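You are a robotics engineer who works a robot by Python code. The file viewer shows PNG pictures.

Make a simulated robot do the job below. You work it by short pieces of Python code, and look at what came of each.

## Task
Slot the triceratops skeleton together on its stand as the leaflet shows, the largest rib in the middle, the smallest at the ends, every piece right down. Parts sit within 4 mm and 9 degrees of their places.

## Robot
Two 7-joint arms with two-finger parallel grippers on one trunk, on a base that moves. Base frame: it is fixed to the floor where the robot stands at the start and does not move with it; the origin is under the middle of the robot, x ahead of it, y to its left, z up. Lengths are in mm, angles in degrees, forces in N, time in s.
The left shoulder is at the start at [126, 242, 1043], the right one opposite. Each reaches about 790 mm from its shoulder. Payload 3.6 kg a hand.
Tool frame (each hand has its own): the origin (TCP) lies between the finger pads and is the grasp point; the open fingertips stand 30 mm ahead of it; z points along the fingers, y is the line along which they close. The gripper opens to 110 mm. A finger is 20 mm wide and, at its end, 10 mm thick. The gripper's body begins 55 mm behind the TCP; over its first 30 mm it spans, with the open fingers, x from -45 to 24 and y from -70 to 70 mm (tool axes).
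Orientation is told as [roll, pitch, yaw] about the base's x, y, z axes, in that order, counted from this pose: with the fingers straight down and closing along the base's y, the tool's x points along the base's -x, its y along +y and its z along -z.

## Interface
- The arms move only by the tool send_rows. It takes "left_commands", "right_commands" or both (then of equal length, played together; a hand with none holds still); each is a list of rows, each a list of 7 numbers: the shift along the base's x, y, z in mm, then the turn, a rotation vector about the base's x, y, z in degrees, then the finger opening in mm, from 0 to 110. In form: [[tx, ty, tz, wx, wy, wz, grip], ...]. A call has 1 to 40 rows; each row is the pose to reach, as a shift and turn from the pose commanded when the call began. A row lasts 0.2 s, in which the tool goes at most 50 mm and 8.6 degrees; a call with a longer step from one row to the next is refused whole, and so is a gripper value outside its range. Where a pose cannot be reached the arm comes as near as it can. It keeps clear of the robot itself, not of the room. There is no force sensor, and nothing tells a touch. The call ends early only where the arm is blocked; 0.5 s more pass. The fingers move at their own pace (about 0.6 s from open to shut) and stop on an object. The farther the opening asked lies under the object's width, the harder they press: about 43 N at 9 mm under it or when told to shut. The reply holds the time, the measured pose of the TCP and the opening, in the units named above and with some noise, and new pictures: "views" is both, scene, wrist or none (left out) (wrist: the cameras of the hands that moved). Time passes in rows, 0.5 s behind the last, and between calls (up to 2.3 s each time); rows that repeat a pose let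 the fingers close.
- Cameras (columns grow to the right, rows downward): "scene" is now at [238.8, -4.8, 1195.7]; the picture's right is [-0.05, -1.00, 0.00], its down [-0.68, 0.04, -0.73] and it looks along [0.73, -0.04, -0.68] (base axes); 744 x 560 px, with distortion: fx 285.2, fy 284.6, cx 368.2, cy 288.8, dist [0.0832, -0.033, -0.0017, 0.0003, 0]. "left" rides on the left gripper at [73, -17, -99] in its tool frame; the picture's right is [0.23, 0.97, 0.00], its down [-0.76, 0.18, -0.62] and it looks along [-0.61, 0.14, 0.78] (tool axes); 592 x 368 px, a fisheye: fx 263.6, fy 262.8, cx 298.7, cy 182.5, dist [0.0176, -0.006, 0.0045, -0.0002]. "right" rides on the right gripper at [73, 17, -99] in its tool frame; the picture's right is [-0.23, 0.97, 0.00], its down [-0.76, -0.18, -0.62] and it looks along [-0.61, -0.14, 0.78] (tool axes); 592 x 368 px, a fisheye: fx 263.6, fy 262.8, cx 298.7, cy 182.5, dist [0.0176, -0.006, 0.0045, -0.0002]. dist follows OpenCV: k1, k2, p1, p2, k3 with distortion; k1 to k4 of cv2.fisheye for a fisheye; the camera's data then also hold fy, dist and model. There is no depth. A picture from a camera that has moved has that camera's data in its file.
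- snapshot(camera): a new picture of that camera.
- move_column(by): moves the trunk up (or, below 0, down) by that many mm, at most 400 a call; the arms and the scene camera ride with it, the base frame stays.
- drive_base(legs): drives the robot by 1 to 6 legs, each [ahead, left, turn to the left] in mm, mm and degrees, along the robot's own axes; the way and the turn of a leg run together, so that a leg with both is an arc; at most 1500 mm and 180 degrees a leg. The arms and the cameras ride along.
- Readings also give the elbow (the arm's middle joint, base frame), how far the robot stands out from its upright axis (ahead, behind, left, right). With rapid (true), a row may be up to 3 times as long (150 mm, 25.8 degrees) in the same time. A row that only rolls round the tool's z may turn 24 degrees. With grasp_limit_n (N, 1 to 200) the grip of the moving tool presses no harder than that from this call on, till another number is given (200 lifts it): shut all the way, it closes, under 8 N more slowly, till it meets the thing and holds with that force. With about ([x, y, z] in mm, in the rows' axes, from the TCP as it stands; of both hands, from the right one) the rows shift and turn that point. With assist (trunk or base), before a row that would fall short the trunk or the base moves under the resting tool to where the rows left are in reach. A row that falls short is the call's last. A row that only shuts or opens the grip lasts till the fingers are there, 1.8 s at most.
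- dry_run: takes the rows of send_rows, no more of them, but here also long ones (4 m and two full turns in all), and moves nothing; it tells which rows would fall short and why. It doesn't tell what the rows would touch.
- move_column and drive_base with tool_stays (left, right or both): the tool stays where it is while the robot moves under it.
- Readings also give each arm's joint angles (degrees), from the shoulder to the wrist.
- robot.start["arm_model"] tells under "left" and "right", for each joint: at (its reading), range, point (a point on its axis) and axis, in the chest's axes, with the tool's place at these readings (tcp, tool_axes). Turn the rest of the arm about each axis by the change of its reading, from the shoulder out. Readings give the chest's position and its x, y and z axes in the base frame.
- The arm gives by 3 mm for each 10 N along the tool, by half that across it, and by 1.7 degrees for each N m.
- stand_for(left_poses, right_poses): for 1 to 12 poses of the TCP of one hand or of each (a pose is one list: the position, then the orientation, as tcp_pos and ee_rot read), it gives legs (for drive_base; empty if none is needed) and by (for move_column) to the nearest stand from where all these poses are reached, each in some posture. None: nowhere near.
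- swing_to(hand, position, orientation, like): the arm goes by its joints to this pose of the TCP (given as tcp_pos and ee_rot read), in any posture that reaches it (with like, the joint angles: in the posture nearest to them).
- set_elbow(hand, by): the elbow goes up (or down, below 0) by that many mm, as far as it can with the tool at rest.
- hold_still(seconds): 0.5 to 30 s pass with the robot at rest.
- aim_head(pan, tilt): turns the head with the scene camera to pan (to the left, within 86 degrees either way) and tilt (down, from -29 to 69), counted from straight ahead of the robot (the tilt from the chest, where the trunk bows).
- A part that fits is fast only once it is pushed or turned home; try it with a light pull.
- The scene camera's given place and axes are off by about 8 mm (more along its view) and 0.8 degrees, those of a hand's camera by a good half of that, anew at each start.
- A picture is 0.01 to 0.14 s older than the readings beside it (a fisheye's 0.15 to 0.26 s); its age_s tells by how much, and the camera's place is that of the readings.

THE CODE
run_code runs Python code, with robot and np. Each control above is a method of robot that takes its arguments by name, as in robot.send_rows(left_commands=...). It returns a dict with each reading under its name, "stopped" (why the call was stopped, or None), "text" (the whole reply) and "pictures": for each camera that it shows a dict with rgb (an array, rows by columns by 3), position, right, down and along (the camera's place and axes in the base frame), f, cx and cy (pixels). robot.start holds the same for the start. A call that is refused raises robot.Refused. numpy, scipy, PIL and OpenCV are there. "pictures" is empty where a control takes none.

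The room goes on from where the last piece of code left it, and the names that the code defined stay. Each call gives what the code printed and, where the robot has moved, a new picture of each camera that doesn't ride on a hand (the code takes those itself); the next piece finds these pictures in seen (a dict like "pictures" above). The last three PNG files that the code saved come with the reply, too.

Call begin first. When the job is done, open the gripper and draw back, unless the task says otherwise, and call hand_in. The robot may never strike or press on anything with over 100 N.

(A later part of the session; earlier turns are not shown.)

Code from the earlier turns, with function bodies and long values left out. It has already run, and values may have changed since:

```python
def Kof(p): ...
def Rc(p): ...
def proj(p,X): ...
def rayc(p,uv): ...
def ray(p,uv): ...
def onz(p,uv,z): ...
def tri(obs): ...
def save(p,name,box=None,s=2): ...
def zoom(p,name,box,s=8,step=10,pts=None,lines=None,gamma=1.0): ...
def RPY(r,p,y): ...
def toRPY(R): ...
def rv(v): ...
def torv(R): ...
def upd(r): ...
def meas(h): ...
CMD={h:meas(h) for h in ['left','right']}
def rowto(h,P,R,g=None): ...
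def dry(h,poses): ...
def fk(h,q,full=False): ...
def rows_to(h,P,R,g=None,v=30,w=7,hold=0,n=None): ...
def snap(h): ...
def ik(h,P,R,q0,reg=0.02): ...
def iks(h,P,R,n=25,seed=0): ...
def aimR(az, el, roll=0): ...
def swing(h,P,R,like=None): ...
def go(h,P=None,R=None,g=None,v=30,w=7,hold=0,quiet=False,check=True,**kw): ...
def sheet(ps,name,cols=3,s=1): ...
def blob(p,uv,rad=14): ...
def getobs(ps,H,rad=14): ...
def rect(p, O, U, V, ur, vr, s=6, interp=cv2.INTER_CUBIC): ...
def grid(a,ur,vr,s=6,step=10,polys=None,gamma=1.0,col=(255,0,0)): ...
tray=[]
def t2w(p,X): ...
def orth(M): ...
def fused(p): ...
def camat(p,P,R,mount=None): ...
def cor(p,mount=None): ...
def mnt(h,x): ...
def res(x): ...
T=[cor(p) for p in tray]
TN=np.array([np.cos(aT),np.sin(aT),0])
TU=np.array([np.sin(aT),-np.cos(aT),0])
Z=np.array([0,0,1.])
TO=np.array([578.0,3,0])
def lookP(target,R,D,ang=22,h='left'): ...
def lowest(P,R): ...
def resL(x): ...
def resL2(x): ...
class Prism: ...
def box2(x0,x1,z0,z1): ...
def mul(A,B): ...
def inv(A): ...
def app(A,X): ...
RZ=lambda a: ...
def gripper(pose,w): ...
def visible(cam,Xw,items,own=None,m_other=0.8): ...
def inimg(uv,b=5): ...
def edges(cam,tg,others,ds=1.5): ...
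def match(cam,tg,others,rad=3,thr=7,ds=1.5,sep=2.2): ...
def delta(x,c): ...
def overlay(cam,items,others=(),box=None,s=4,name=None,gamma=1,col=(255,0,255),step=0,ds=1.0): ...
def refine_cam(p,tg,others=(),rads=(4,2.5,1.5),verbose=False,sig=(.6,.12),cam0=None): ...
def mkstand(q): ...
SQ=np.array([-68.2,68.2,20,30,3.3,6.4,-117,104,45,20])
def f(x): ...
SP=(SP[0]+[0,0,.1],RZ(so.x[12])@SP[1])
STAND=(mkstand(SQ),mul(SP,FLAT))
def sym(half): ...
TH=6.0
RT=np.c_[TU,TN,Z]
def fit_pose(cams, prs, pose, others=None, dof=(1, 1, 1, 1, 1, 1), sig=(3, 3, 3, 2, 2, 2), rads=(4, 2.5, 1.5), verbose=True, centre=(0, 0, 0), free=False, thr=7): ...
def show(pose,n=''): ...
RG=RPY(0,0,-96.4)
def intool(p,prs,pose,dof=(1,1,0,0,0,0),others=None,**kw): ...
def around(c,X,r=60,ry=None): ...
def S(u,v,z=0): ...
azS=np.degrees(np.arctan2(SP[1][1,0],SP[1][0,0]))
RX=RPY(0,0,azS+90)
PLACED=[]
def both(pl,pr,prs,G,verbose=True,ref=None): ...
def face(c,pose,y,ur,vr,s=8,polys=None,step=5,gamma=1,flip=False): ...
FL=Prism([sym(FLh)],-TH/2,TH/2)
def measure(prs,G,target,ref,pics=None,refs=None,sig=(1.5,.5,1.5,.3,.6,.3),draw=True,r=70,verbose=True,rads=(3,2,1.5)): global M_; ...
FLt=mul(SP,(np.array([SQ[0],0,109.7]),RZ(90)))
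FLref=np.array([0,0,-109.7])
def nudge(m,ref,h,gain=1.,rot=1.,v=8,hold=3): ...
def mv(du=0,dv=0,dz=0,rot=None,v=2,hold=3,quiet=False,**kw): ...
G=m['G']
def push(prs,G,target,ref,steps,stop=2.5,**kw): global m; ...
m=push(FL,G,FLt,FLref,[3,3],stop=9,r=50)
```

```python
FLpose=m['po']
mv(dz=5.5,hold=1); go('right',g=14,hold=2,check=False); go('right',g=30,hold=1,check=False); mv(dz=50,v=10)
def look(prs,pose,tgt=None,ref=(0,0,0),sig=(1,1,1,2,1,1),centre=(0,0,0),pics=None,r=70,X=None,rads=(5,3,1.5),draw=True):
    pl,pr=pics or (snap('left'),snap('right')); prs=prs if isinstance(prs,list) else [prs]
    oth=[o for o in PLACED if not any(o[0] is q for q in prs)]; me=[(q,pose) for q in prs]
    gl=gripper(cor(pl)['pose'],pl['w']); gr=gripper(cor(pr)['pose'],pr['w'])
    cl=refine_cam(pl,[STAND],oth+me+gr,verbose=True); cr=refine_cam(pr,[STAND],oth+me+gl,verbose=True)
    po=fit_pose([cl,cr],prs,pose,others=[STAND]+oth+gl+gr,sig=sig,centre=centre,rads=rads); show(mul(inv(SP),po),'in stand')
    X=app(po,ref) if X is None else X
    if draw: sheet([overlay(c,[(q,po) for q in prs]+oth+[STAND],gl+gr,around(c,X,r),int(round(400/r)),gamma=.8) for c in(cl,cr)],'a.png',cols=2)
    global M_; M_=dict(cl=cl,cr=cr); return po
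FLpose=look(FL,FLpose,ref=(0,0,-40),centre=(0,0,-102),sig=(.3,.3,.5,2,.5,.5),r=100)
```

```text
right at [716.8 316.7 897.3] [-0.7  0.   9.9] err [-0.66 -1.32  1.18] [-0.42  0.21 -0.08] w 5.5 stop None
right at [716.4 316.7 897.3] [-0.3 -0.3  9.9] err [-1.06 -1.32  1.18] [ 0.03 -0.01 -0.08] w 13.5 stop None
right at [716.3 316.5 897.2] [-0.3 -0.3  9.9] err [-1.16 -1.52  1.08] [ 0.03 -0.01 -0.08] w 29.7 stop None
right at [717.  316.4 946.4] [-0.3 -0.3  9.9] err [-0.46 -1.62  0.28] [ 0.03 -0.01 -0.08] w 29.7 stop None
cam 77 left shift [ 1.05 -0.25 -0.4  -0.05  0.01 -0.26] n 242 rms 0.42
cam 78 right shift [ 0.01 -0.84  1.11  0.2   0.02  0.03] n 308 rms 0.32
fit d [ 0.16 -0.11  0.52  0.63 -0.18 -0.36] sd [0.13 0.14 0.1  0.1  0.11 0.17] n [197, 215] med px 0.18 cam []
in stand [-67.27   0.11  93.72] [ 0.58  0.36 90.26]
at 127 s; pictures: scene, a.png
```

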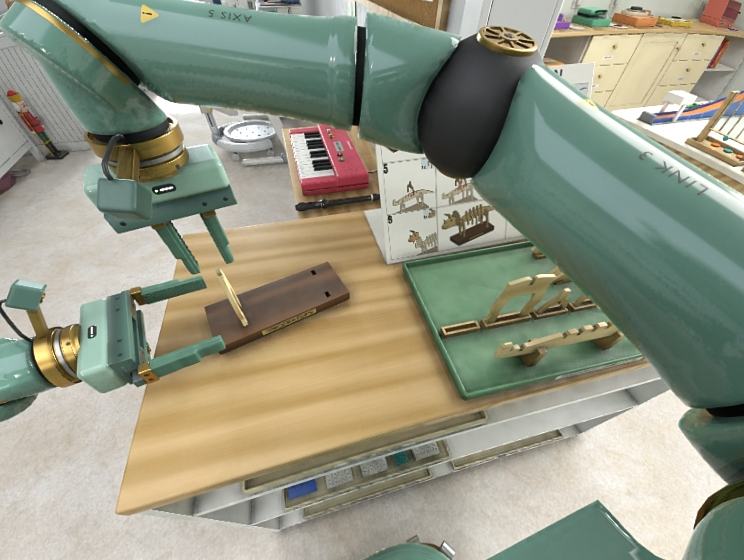

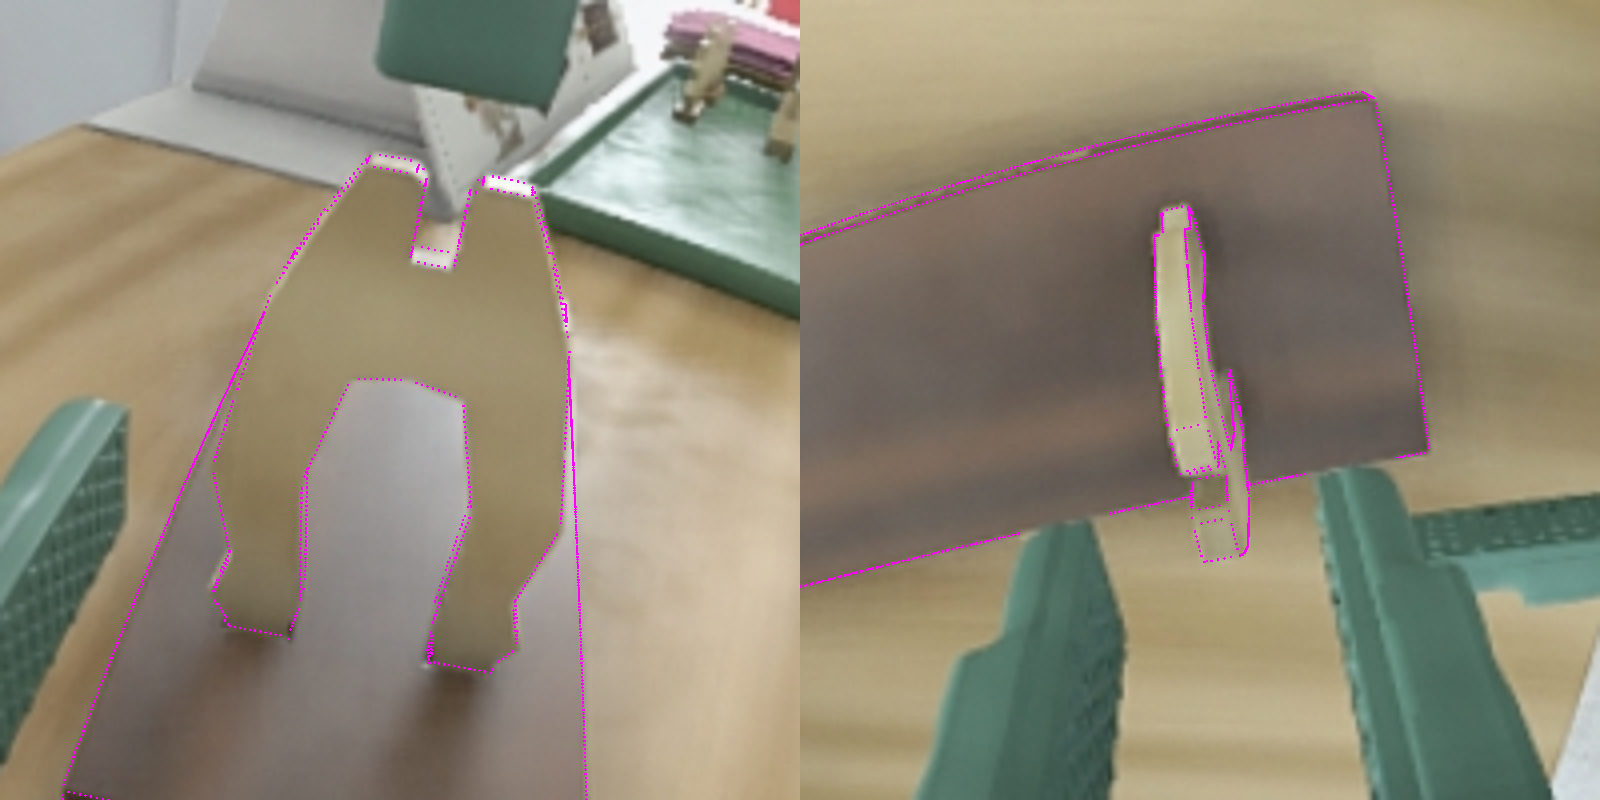

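```python
PLACED=[(FL,FLpose)]
HLh=[(3.3,-13.5),(3.3,-2),(4.8,0),(12,-0.2),(34.5,-4),(34,-22),(40.3,-52),(36.2,-76),(39.4,-86.5),(36,-92),(36,-108.7),(35,-109.7),(25,-109.7),(24,-108.7),(24,-93),(22.5,-85),(24.7,-57),(19,-35.3),(0,-33.7)]
HL=Prism([sym(HLh)],-TH/2,TH/2); HLtray=Prism([sym(HLh)],-TH/2,TH/2,skip=lambda X,D:X[:,2]<-88)
HLp=(TO+91.5*TU+2.9*TN+892.5*Z,RT)
go('right',S(-68,0,175),RX); go('right',[620,130,975],RPY(0,0,-45),quiet=True); go('right',HLp[0]+[0,0,75],RG,quiet=True)
go('right',HLp[0]+[0,0,42],RG,hold=3); p=snap('right'); c=cor(p)
HLp=fit_pose([T[0],T[1],T[6],T[7],T[8],c],HLtray,HLp,free=True); show(HLp)
G,c,po=intool(p,HLtray,HLp)
sheet([overlay(k,[(HL,q)],gripper(k['pose'],k['w']),around(k,app(HLp,[0,0,-30]),70),5) for k,q in ((T[1],HLp),(c,po))],'a.png',cols=2)
```

```text
right at [715.8 313.5 980.3] [-0.1  0.2 10.4] err [-1.33 -1.5   1.84] [-0.13  0.18  0.07] w 29.7 stop None
right at [569.2 -90.1 935.8] [ -0.2   0.2 -96.5] err [-1.48 -1.85  1.3 ] [ 0.22  0.18 -0.1 ] w 29.7 stop None
fit d [-0.16 -0.35  1.69 -0.06 -0.02  0.14] sd [0.26 0.31 0.39 0.06 0.12 0.05] n [267, 296, 251, 230, 272, 200] med px 0.17 cam [ 0.51  1.28 -0.02 -1.11  1.04  1.52  0.59 -0.04 -0.07 -0.78 -0.6   0.06  0.07 -0.   -0.   -0.23  0.02 -0.02]
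 [570.35 -88.06 894.19] [ -0.06  -0.02 -96.26]
fit d [-0.03  0.24  0.    0.    0.    0.  ] sd [0.17 0.04 0.   0.   0.   0.  ] n [199] med px 0.13 cam []
in tool [ 1.55  1.67 41.02] [-179.94    0.25  179.79]
at 133 s; pictures: scene, a.png
```

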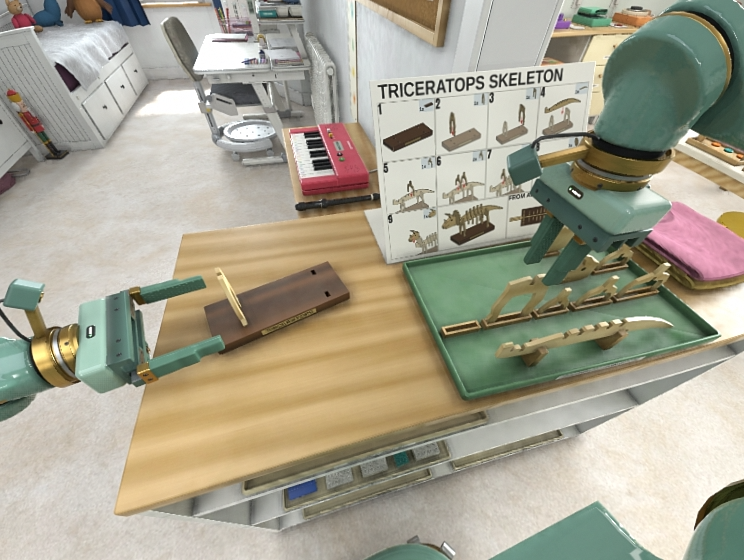

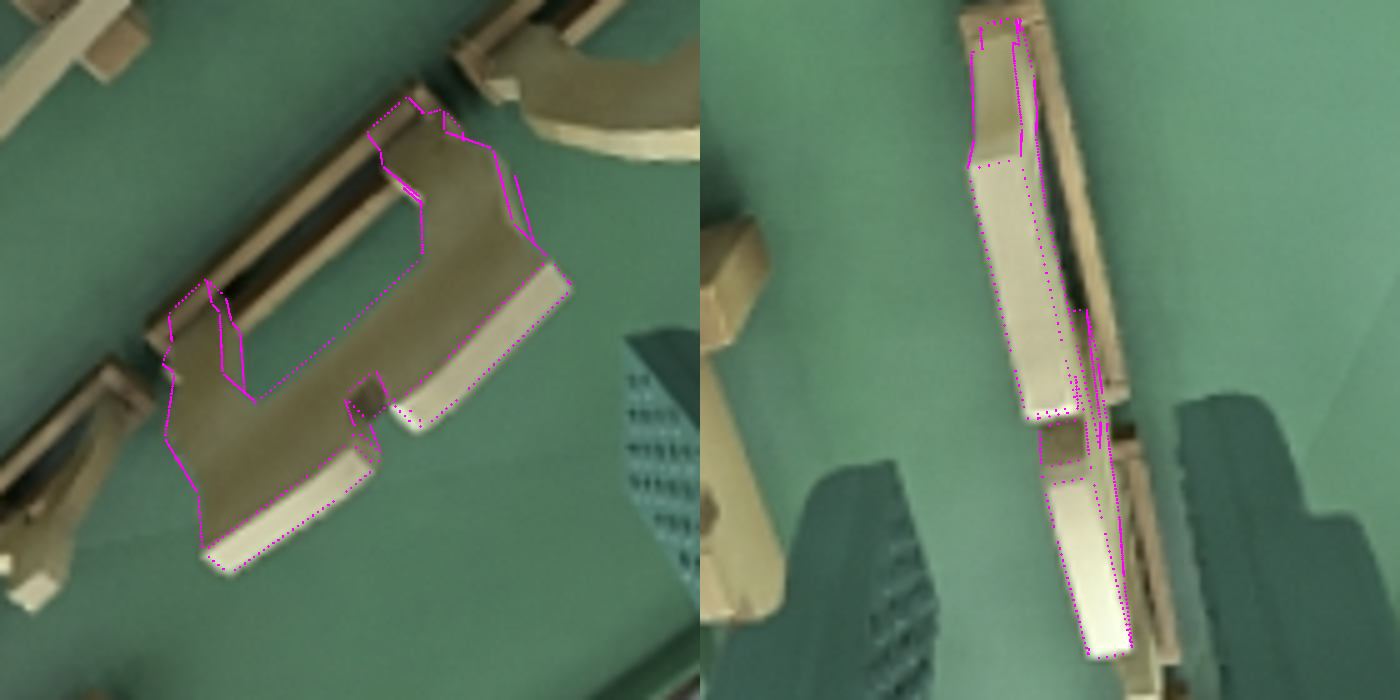

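```python
def grab(prs,pose,G,want,dof=(1,1,0,0,0,0),gmid=10,lift=65,**kw):
    # want: where the part's origin should lie in the tool frame
    R=CMD['right'][1]; d=G[0]-np.array(want,float)
    go('right',CMD['right'][0]+R@[d[0],d[1],d[2]-8],v=12,hold=2); G,c,po=intool(snap('right'),prs,pose,dof=dof,**kw); d=G[0]-np.array(want,float)
    assert np.abs(d[:2]).max()<3.5
    go('right',CMD['right'][0]+R@[d[0]*.8,d[1]*.8,8],v=6,hold=2); G,c,po=intool(snap('right'),prs,pose,dof=dof,**kw); a=overlay(c,[(q,po) for q in (prs if isinstance(prs,list) else [prs])],gripper(c['pose'],c['w']),(220,20,380,220),3)
    d=G[0]-np.array(want,float)
    if abs(d[1])>0.7: go('right',CMD['right'][0]+R@[0,d[1]*.8,0],hold=2)
    go('right',g=gmid,hold=1,quiet=True); go('right',g=0,hold=3); G1,c,po=intool(snap('right'),prs,po,dof=dof,**kw)
    go('right',CMD['right'][0]+[0,0,20],v=5,quiet=True); go('right',CMD['right'][0]+[0,0,lift-20],v=15,hold=2); p2=snap('right')
    G2,c2,po2=intool(p2,prs,mul(cor(p2)['pose'],G1),dof=dof,**kw); it=lambda po:[(q,po) for q in (prs if isinstance(prs,list) else [prs])]
    sheet([a,overlay(c,it(po),gripper(c['pose'],c['w']),(220,20,380,220),3),overlay(c2,it(po2),gripper(c2['pose'],c2['w']),(220,20,380,220),3)],'a.png',cols=3)
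    return G2
G=grab(HLtray,HLp,G,(0,0,1),lift=75)
```

```text
right at [571.  -88.7 904. ] [ -0.2   0.2 -96.5] err [-1.52 -1.8   1.52] [ 0.22  0.18 -0.1 ] w 29.7 stop None
fit d [ 1.28 -0.38  0.    0.    0.    0.  ] sd [0.12 0.03 0.   0.   0.   0.  ] n [249] med px 0.18 cam []
in tool [-1.42 -0.68  9.61] [-179.9     0.27  179.74]
right at [570.2 -89.8 895.4] [ -0.2   0.3 -96.5] err [-1.66 -1.83  0.92] [ 0.32  0.17 -0.1 ] w 29.7 stop None
fit d [-0.02 -0.1   0.    0.    0.    0.  ] sd [0.12 0.03 0.   0.   0.   0.  ] n [240] med px 0.22 cam []
in tool [ 1.45 -0.51  1.74] [-179.86    0.29  179.77]
right at [570.3 -89.6 895.4] [ -0.3   0.2 -96.5] err [-1.56 -1.63  0.92] [ 0.23  0.28 -0.1 ] w 5.5 stop None
fit d [0.27 0.49 0.   0.   0.   0.  ] sd [0.16 0.04 0.   0.   0.   0.  ] n [140] med px 0.2 cam []
in tool [ 1.01 -0.08  1.73] [-179.78    0.23  179.77]
right at [569.  -89.3 971.5] [ -0.3   0.2 -96.5] err [-2.86 -1.33  2.02] [ 0.23  0.28 -0.1 ] w 5.5 stop None
fit d [-0.03  0.04  0.    0.    0.    0.  ] sd [0.17 0.05 0.   0.   0.   0.  ] n [141] med px 0.22 cam []
in tool [ 1.04 -0.04  1.73] [-179.78    0.23  179.77]
at 139 s; pictures: scene, a.png
```

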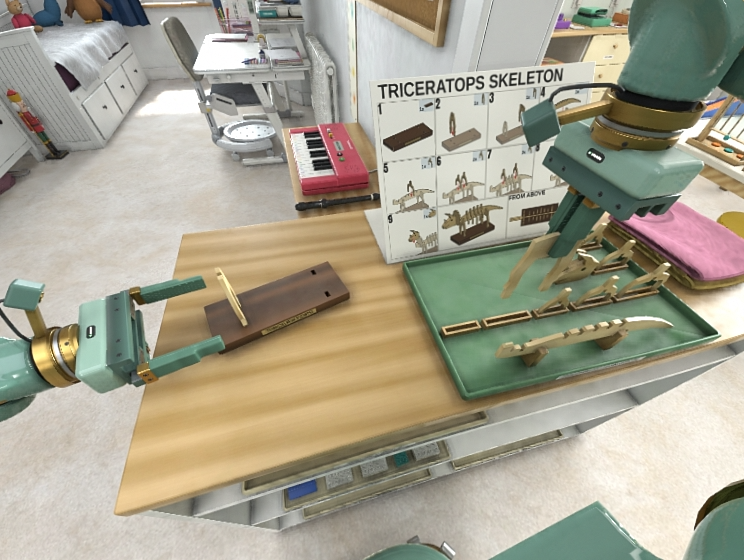

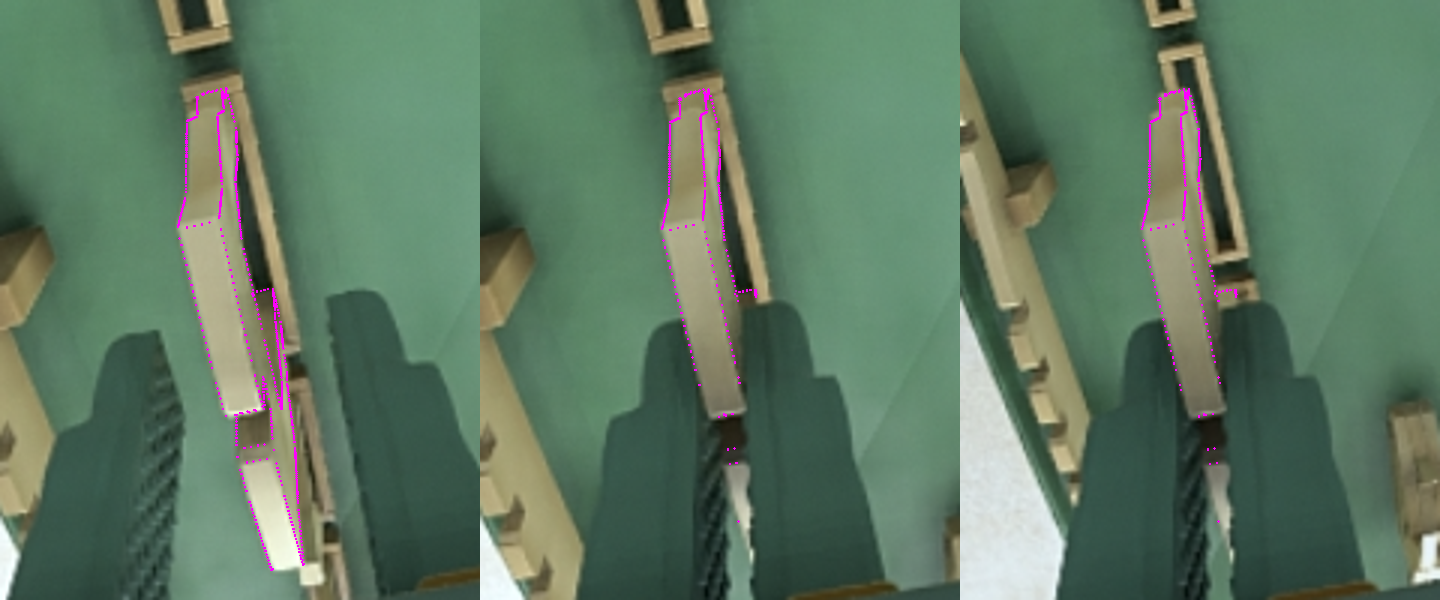

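```python
go('left',S(-130,-18,130),aimR(azS,5))
go('right',CMD['right'][0]+[0,0,20],quiet=True); go('right',[620,110,990],RPY(0,0,-45),quiet=True); go('right',S(40,0,180),RX,quiet=True); go('right',S(-15,0,180),hold=3)
pl=snap('left'); pr=snap('right'); cl,cr=both(pl,pr,HL,G); po=mul(cr['pose'],G); show(mul(inv(SP),po))
save(face(cl,po,3,(-50,50),(-115,5),10,[np.r_[HL.loops[0],HL.loops[0][:1]]]),'a.png',s=1); save(pl,'b.png')
```

```text
left at [686.5 371.3 933.9] [-1.5 84.7 99. ] err [-1.81 -1.47  0.44] [ 0.32 -0.08  0.16] w 110.1 stop None
right at [722.6 261.8 982.6] [ 0.  -0.1 10.1] err [-4.04 -1.06 -0.86] [ 0.02 -0.1  -0.23] w 5.5 stop None
cam 85 right shift [ 0.48 -0.49  0.69 -0.06 -0.07 -0.  ] n 261 rms 0.19
cam 84 left shift [ 0.31 -0.21 -0.13 -0.02 -0.17  0.06] n 268 rms 0.44
 [-14.31  -4.06 178.42] [ 0.14 -0.38 90.  ]
at 146 s; pictures: scene, a.png, b.png
```

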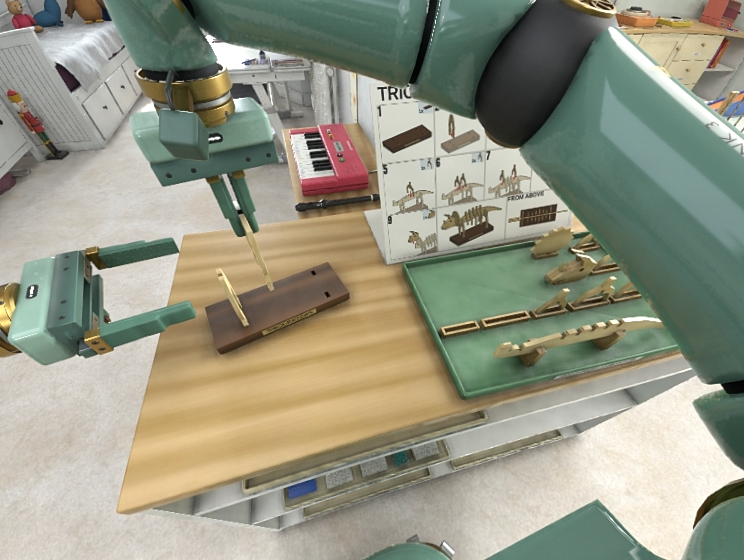

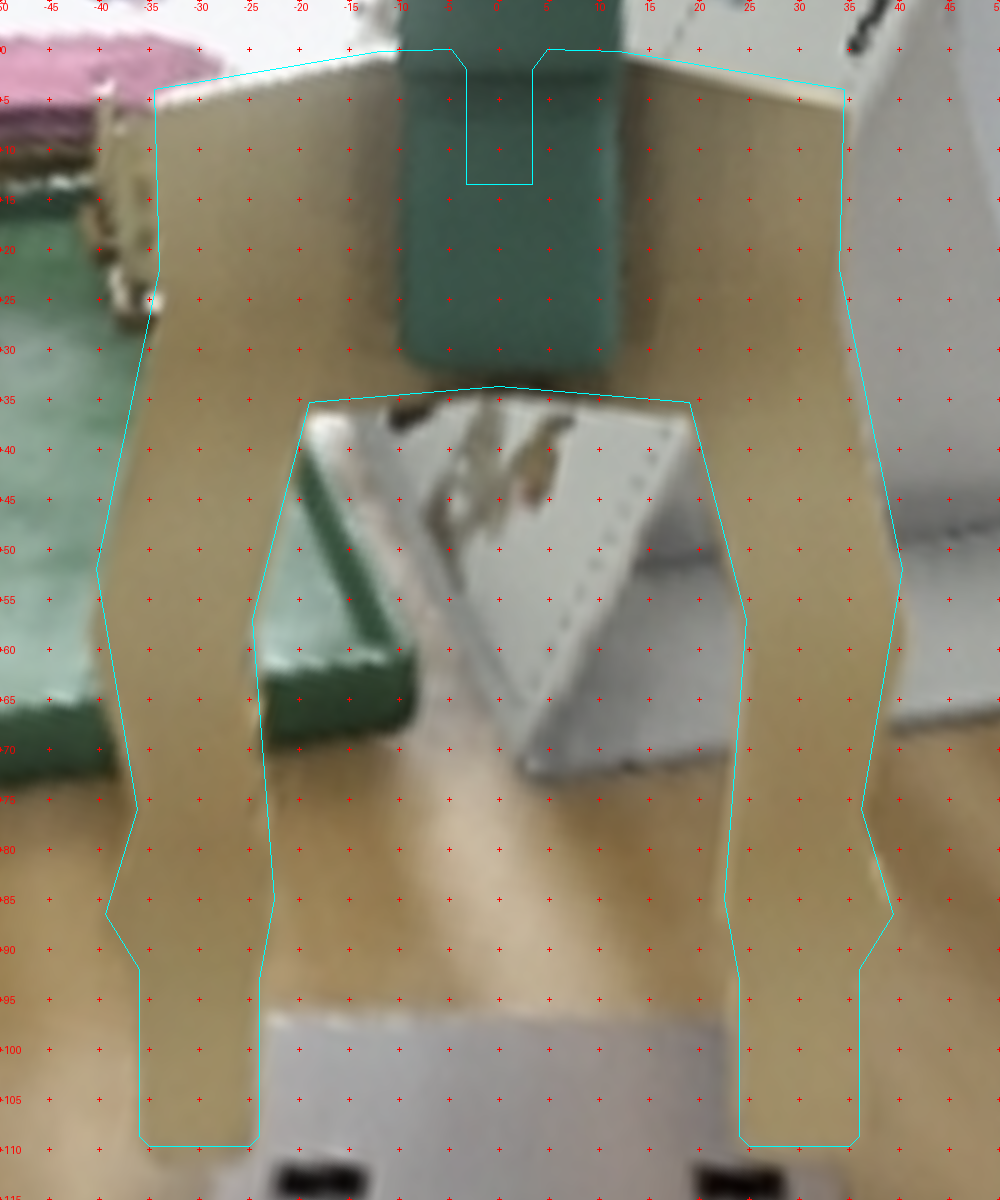

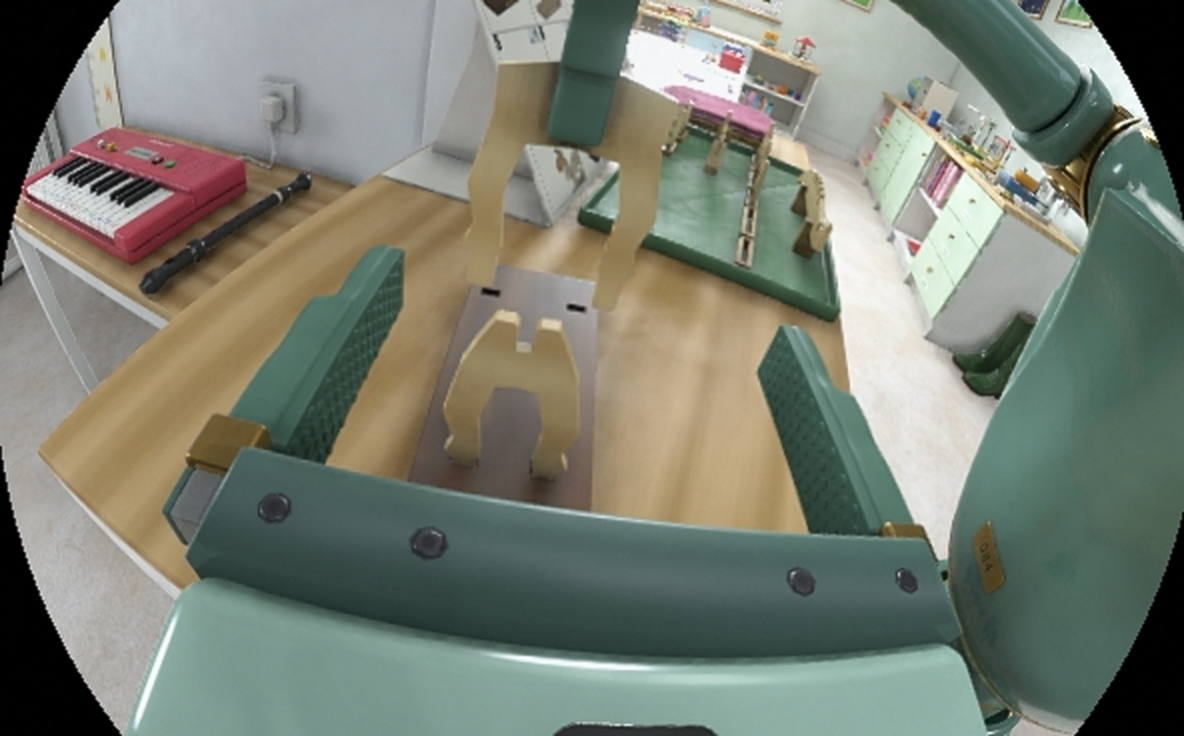

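```python
HLh[6]=(40.4,-57); HLh[4]=(34.5,-4.5); HL=Prism([sym(HLh)],-TH/2,TH/2)
HLt=mul(SP,(np.array([SQ[1],0,109.7]),RZ(90)))
m=measure(HL,G,HLt,FLref,pics=(pl,pr),draw=False); G=m['G']; show(G)
nudge(m,FLref,25,v=15); m=measure(HL,G,HLt,FLref,draw=False); show(m['G'])
nudge(m,FLref,4,v=6); m=measure(HL,G,HLt,FLref,r=50); show(m['G'])
```

```text
cam 85 right shift [ 0.48 -0.49  0.69 -0.06 -0.07 -0.  ] n 261 rms 0.19
cam 84 left shift [ 0.33 -0.19 -0.13 -0.02 -0.16  0.06] n 268 rms 0.44
fit d [-0.37  0.15 -1.31  0.24  0.13  0.11] sd [0.13 0.15 0.12 0.07 0.12 0.2 ] n [238, 177] med px 0.21 cam []
ERR u,v,z [-83.01  -3.69  67.41] rot [0.25 0.37 0.11]  (own cam only [-82.86  -3.33  68.72] )
 [ 1.15 -0.34  3.05] [-179.54    0.1   179.66]
right at [744.3 182.4 941.7] [-0.4  0.  10.1] err [-1.21 -0.25  0.67] [ 0.01 -0.25 -0.12] w 5.5 stop None
cam 87 right shift [ 0.    0.04  0.43 -0.14 -0.05  0.11] n 194 rms 0.19
cam 86 left shift [ 0.61 -0.23 -0.1  -0.03 -0.14  0.01] n 293 rms 0.38
fit d [-0.1  -0.07  0.51 -0.08  0.06  0.03] sd [0.15 0.14 0.16 0.07 0.13 0.18] n [246, 185] med px 0.18 cam []
ERR u,v,z [-0.54  2.52 26.2 ] rot [-0.01 -0.19  0.26]  (own cam only [-0.62  2.62 25.69] )
 [ 1.13 -0.26  2.53] [-179.62    0.04  179.63]
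right at [741.5 180.6 919.1] [-0.4  0.  10.1] err [-1.68 -0.69  0.27] [-0.18 -0.27  0.14] w 5.5 stop None
cam 89 right shift [-0.6  -0.33  0.5  -0.2  -0.22  0.05] n 311 rms 0.25
cam 88 left shift [ 0.87 -0.25  0.02 -0.02 -0.07 -0.05] n 271 rms 0.27
fit d [ 0.13  0.01 -0.04 -0.04  0.36  0.35] sd [0.14 0.15 0.18 0.07 0.13 0.23] n [260, 184] med px 0.2 cam []
ERR u,v,z [ 1.29 -0.23  3.41] rot [-0.13 -0.21  0.52]  (own cam only [ 1.31 -0.35  3.45] )
 [ 0.33 -0.25  3.09] [-179.58   -0.25  179.3 ]
at 149 s; pictures: scene, a.png
```

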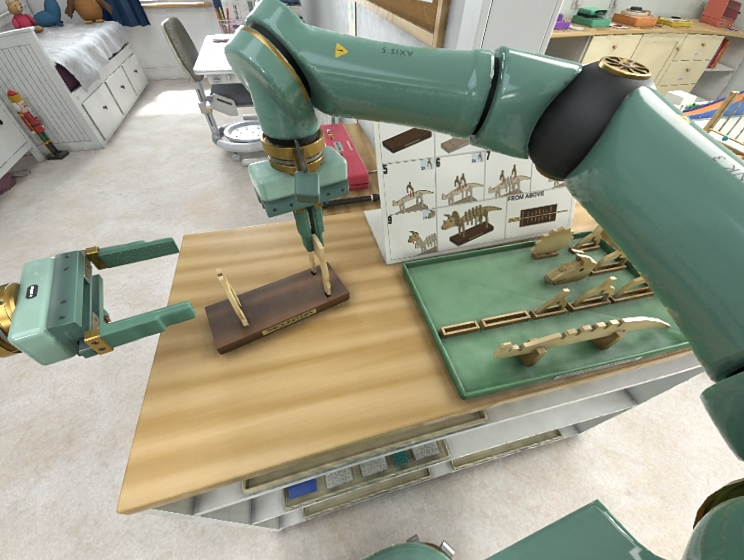

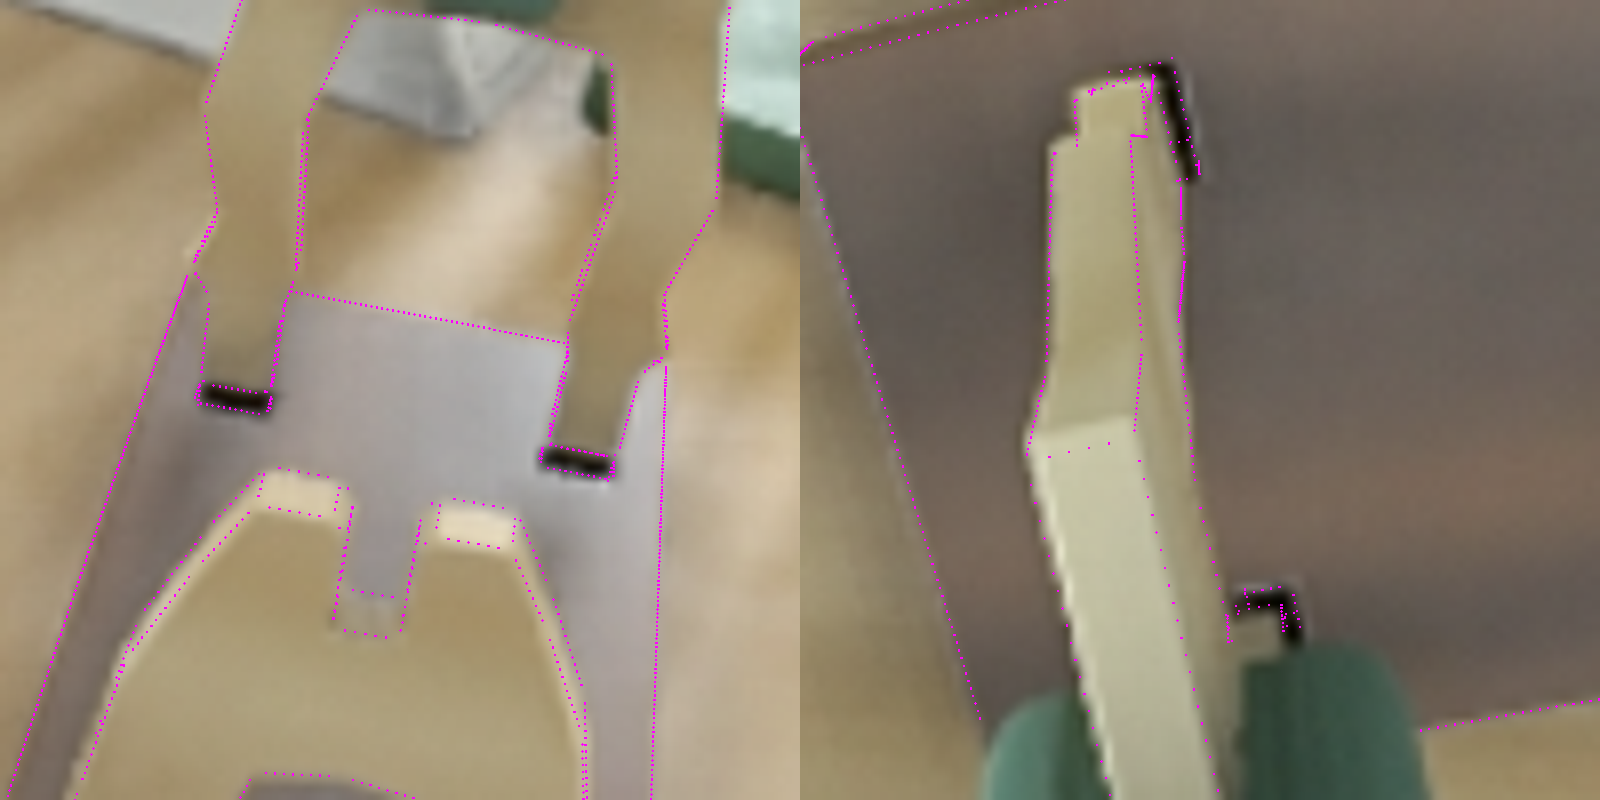

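```python
def servo(prs,G,target,ref,bias=(0,0),n=6,pre=1.5,enter=-0.9,tol=0.45,hover=1.5,gain=.8,**kw):
    # align while hovering, then descend; keep at most `pre` mm of overtravel while blocked
    global m
    over=0
    for i in range(n):
        e=m['e']; du,dv=bias[0]-e[0],bias[1]-e[1]
        if e[2]>0.6: dz=-(e[2]+pre) if np.hypot(du,dv)<tol*2 else hover-e[2]
        else: dz=-max(0,pre-over)
        z0=e[2]; mv(du*gain,dv*gain,dz,hold=2,quiet=True); m=measure(prs,G,target,ref,verbose=False,**kw)
        over=max(0,over-dz-(z0-m['e'][2])) if m['e'][2]<0.6 else 0
        print('   over',round(over,1))
        if m['e'][2]<enter: print('entered'); return True
    return False
ok=servo(HL,G,HLt,FLref,bias=(-.3,-.1),r=50,pre=2)
```

```text
ERR u,v,z [0.89 0.04 1.83] rot [ 0.04 -0.25  0.47]  (own cam only [ 0.81 -0.13  1.55] )
   over 0
ERR u,v,z [-0.61  0.46  1.98] rot [ 0.06 -0.25  0.69]  (own cam only [-0.59  0.18  1.85] )
   over 0
ERR u,v,z [-0.95 -0.18  0.  ] rot [-0.21  0.18  0.49]  (own cam only [-0.95 -0.31  0.15] )
   over 2.0
ERR u,v,z [-0.89 -0.29 -0.06] rot [-0.26  0.21  0.38]  (own cam only [-0.92 -0.35  0.03] )
   over 1.9
ERR u,v,z [-0.94 -0.25 -0.07] rot [-0.2   0.22  0.47]  (own cam only [-0.93 -0.37  0.06] )
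   over 2.0
ERR u,v,z [-0.88 -0.3  -0.13] rot [-0.27  0.39  0.3 ]  (own cam only [-0.9  -0.4   0.18] )
   over 1.9
at 154 s; pictures: scene, a.png
```

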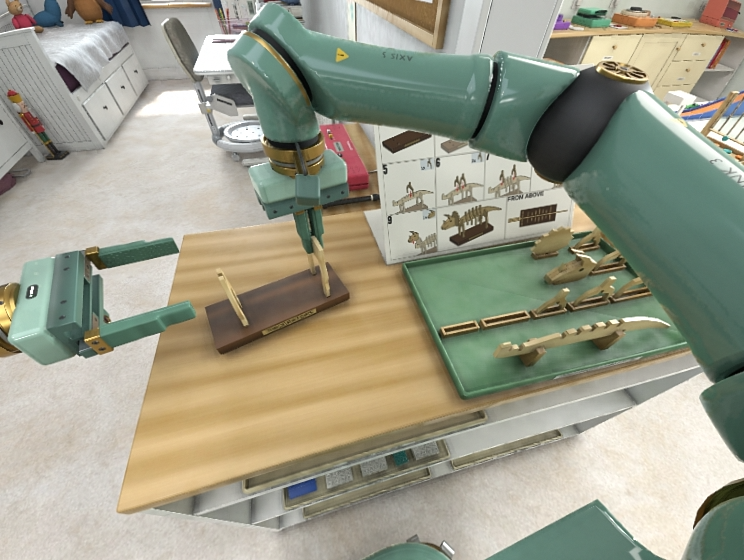

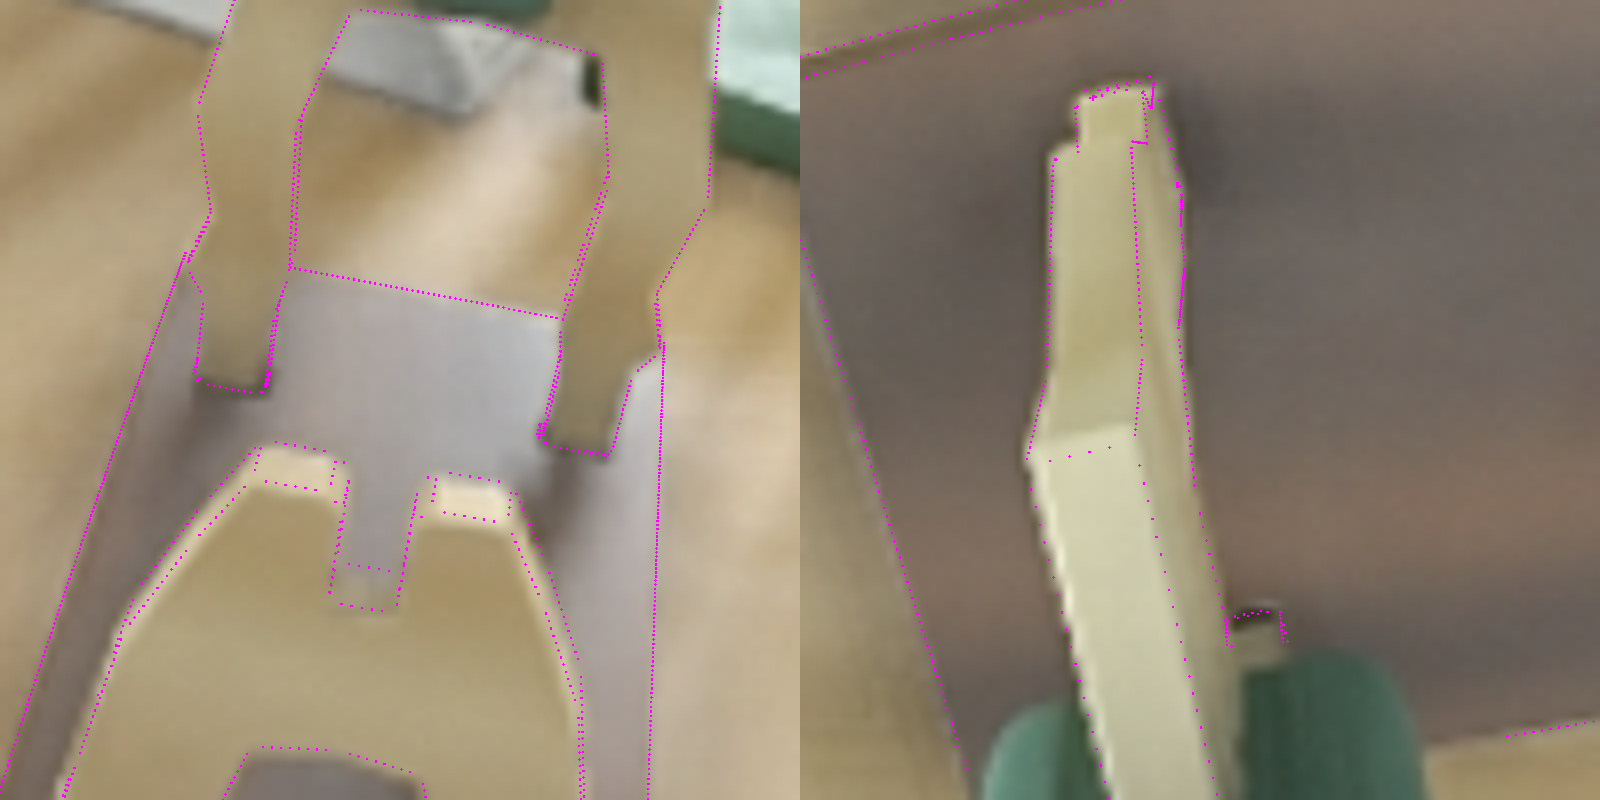

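```python
mv(0,0,1.0,v=.5,hold=2); m=measure(HL,G,HLt,FLref,r=50,verbose=False)
for i in range(4):
    if m['e'][2]<-0.7: break
    e=m['e']; mv((-.3-e[0])*.8,(-.1-e[1])*.7,-0.15,hold=2); m=measure(HL,G,HLt,FLref,r=50,verbose=False)
```

```text
right at [741.4 181.1 915.1] [ 0.1  0.3 10.1] err [-1.57 -0.63  1.56] [0.26 0.11 0.14] w 5.5 stop None
ERR u,v,z [-0.36 -0.61 -0.2 ] rot [-0.33  0.24  0.53]  (own cam only [-0.35 -0.94 -0.01] )
right at [743.2 181.3 914.2] [ 0.   0.4 10.1] err [-0.13 -0.45  0.81] [0.15 0.19 0.14] w 5.5 stop None
ERR u,v,z [-0.32 -0.59 -1.37] rot [-0.39  0.29  0.46]  (own cam only [-0.31 -0.76 -1.28] )
at 156 s; pictures: scene, a.png
```

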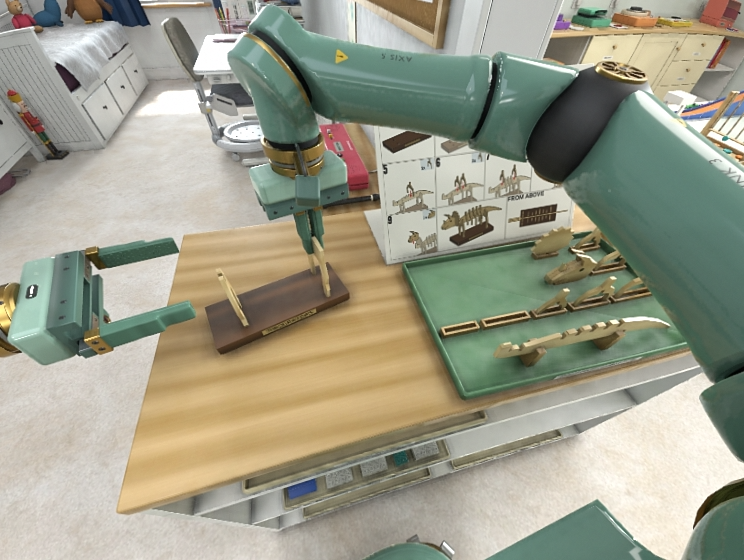

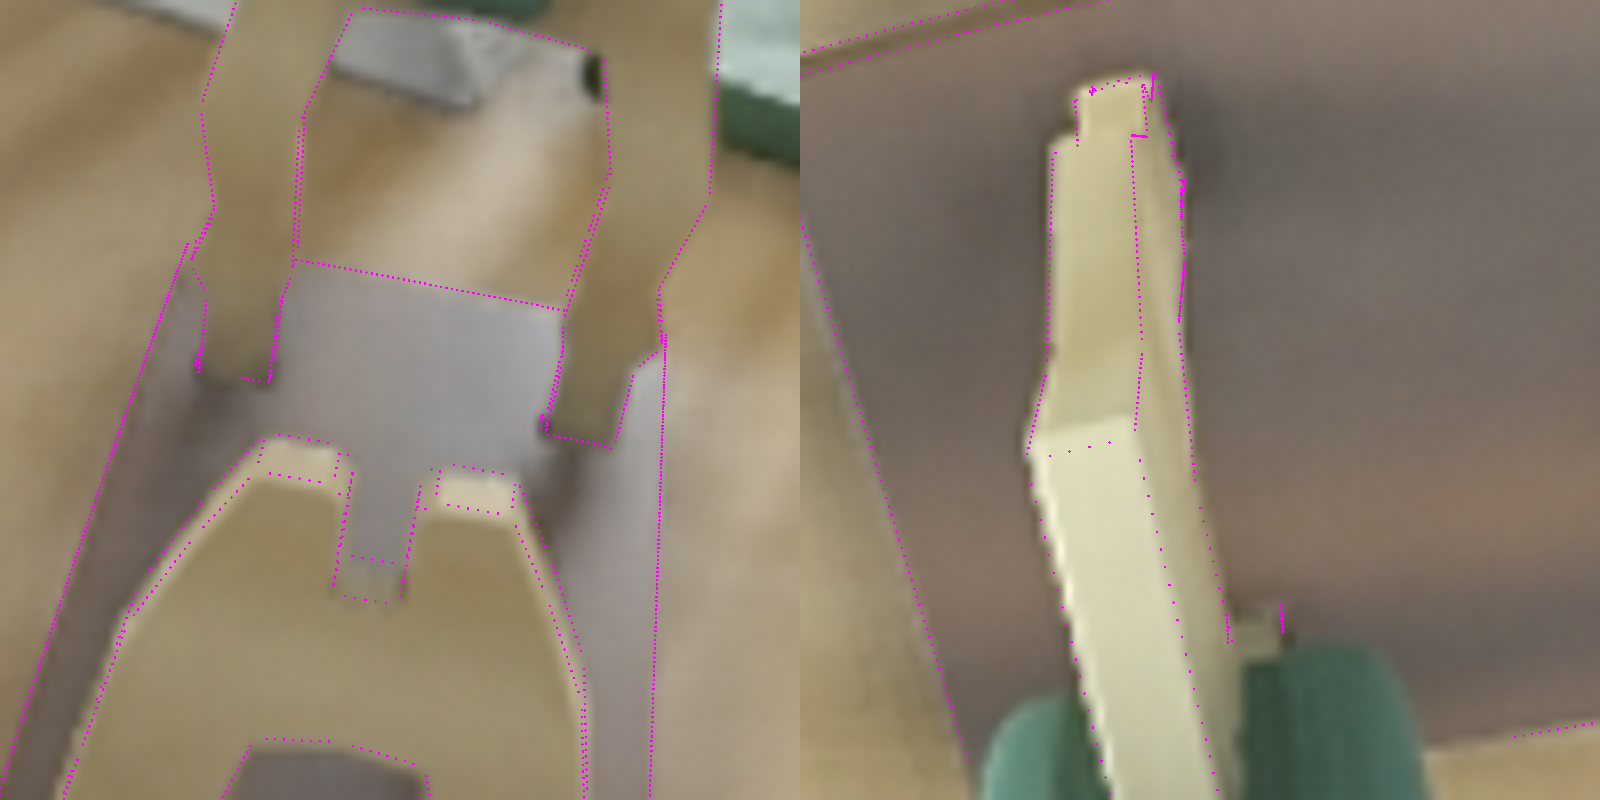

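```python
m=push(HL,G,HLt,FLref,[4,5,5,3,3],stop=4.5,r=50)
```

```text
right at [741.7 181.3 910.8] [ 0.2  0.3 10.2] err [-1.63 -0.45  1.41] [0.36 0.13 0.24] w 5.5 stop None
ERR u,v,z [-0.37 -0.86 -4.7 ] rot [-0.4   0.46  0.43]  (own cam only [-0.23 -0.79 -4.95] )
   lag 0.7
right at [742.2 180.2 905.3] [0.1 0.2 9.8] err [-1.13 -1.55  0.91] [ 0.28  0.01 -0.16] w 5.5 stop None
ERR u,v,z [ -0.45  -0.21 -10.12] rot [-0.26  0.43  0.18]  (own cam only [ -0.29  -0.21 -10.06] )
   lag 0.3
right at [741.7 181.  900.3] [0.1 0.2 9.8] err [-1.63 -0.75  0.91] [ 0.28  0.01 -0.16] w 5.5 stop None
ERR u,v,z [ -0.36  -0.31 -15.5 ] rot [-0.37  0.48  0.19]  (own cam only [ -0.14  -0.22 -15.47] )
   lag -0.1
right at [741.6 180.8 899.1] [0.1 0.2 9.8] err [-1.73 -0.95  2.71] [ 0.28  0.01 -0.16] w 5.5 stop None
ERR u,v,z [ -0.43  -0.33 -16.37] rot [-0.39  0.51  0.23]  (own cam only [ -0.17  -0.19 -16.21] )
   lag 2.0
right at [741.5 181.3 899.1] [-0.2  0.3  9.8] err [-1.83 -0.45  5.71] [-0.03  0.06 -0.16] w 5.5 stop None
ERR u,v,z [ -0.47  -0.43 -16.11] rot [-0.34  0.17  0.04]  (own cam only [ -0.27  -0.3  -16.12] )
   lag 5.3
at 161 s; pictures: scene, a.png
```

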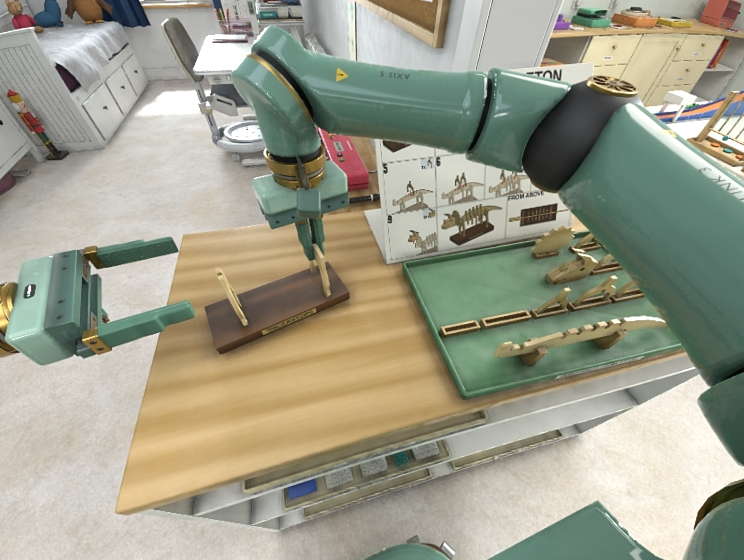

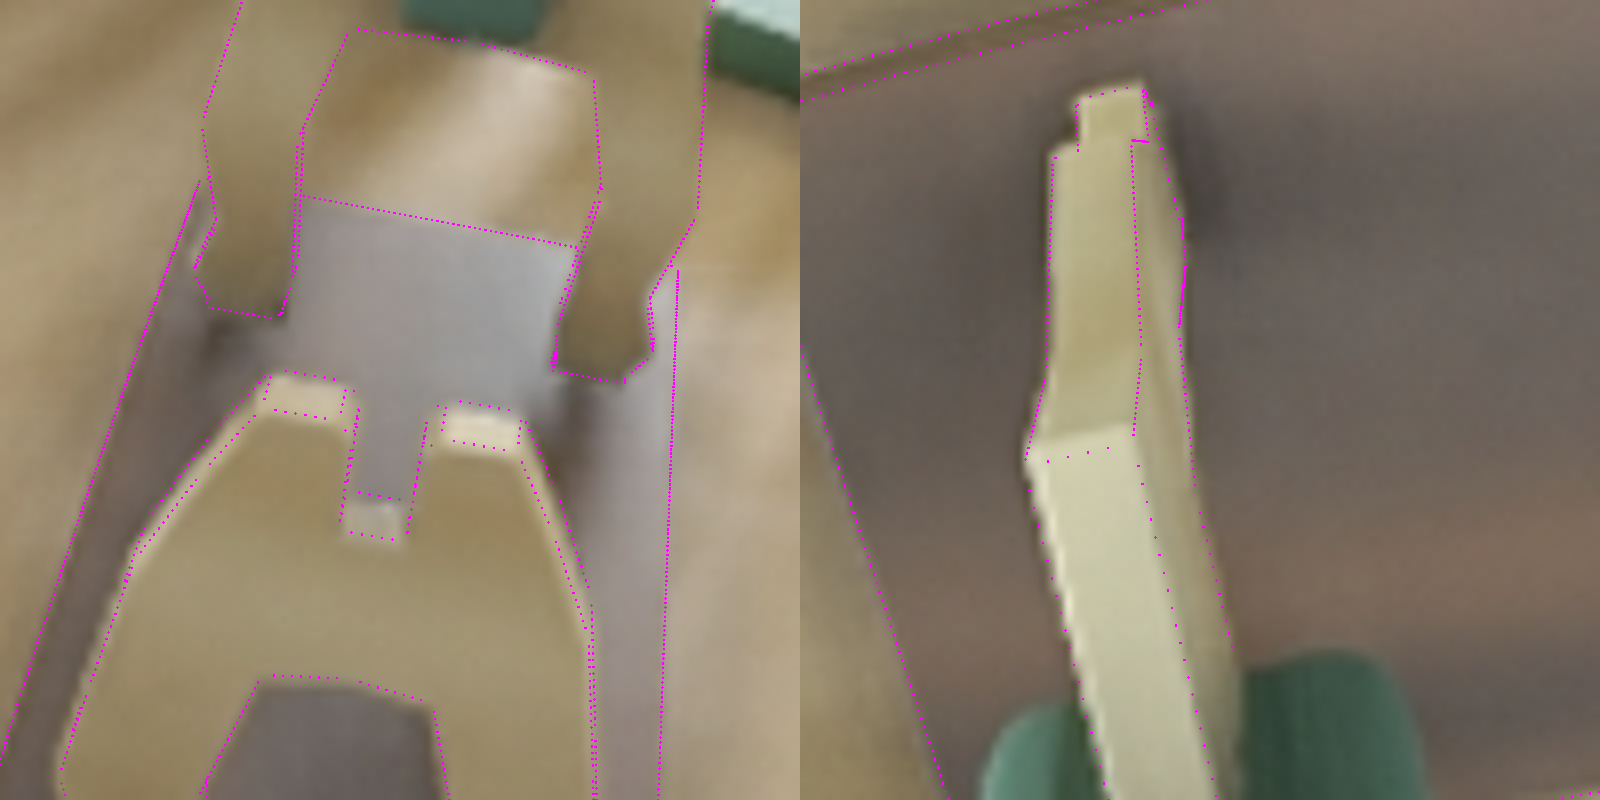

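```python
HLpose=m['po']
mv(dz=5,hold=1); go('right',g=14,hold=2,check=False,quiet=True); go('right',g=30,hold=1,check=False,quiet=True); mv(dz=50,v=10)
HLpose=look(HL,HLpose,ref=(0,0,-40),centre=(0,0,-102),sig=(.3,.3,.5,2,.5,.5),r=100); PLACED=[(FL,FLpose),(HL,HLpose)]
a=zoom(tray[0],None,(75,25,310,135),6); b=zoom(tray[2],None,(200,0,330,150),6); a.save('b.png'); 
sheet([zoom(tray[7],None,(190,60,290,240),5),zoom(tray[6],None,(180,0,300,240),4)],'c.png',cols=2)
```

```text
right at [741.6 181.  899.2] [0.  0.3 9.8] err [-1.73 -0.75  0.81] [ 0.16  0.09 -0.16] w 5.5 stop None
right at [741.8 180.8 950.5] [0.  0.3 9.8] err [-1.53 -0.95  2.11] [ 0.16  0.09 -0.16] w 29.6 stop None
cam 116 left shift [ 0.38 -0.18 -0.45  0.   -0.05 -0.1 ] n 243 rms 0.28
cam 117 right shift [ 0.33 -0.44 -0.   -0.1  -0.03  0.18] n 181 rms 0.14
fit d [ 0.09 -0.19 -0.18  0.23  0.06  0.1 ] sd [0.17 0.17 0.2  0.11 0.14 0.1 ] n [202, 225] med px 0.14 cam []
in stand [68.74  0.42 93.4 ] [ 0.4   0.4  90.14]
at 165 s; pictures: scene, a.png, b.png, c.png
```

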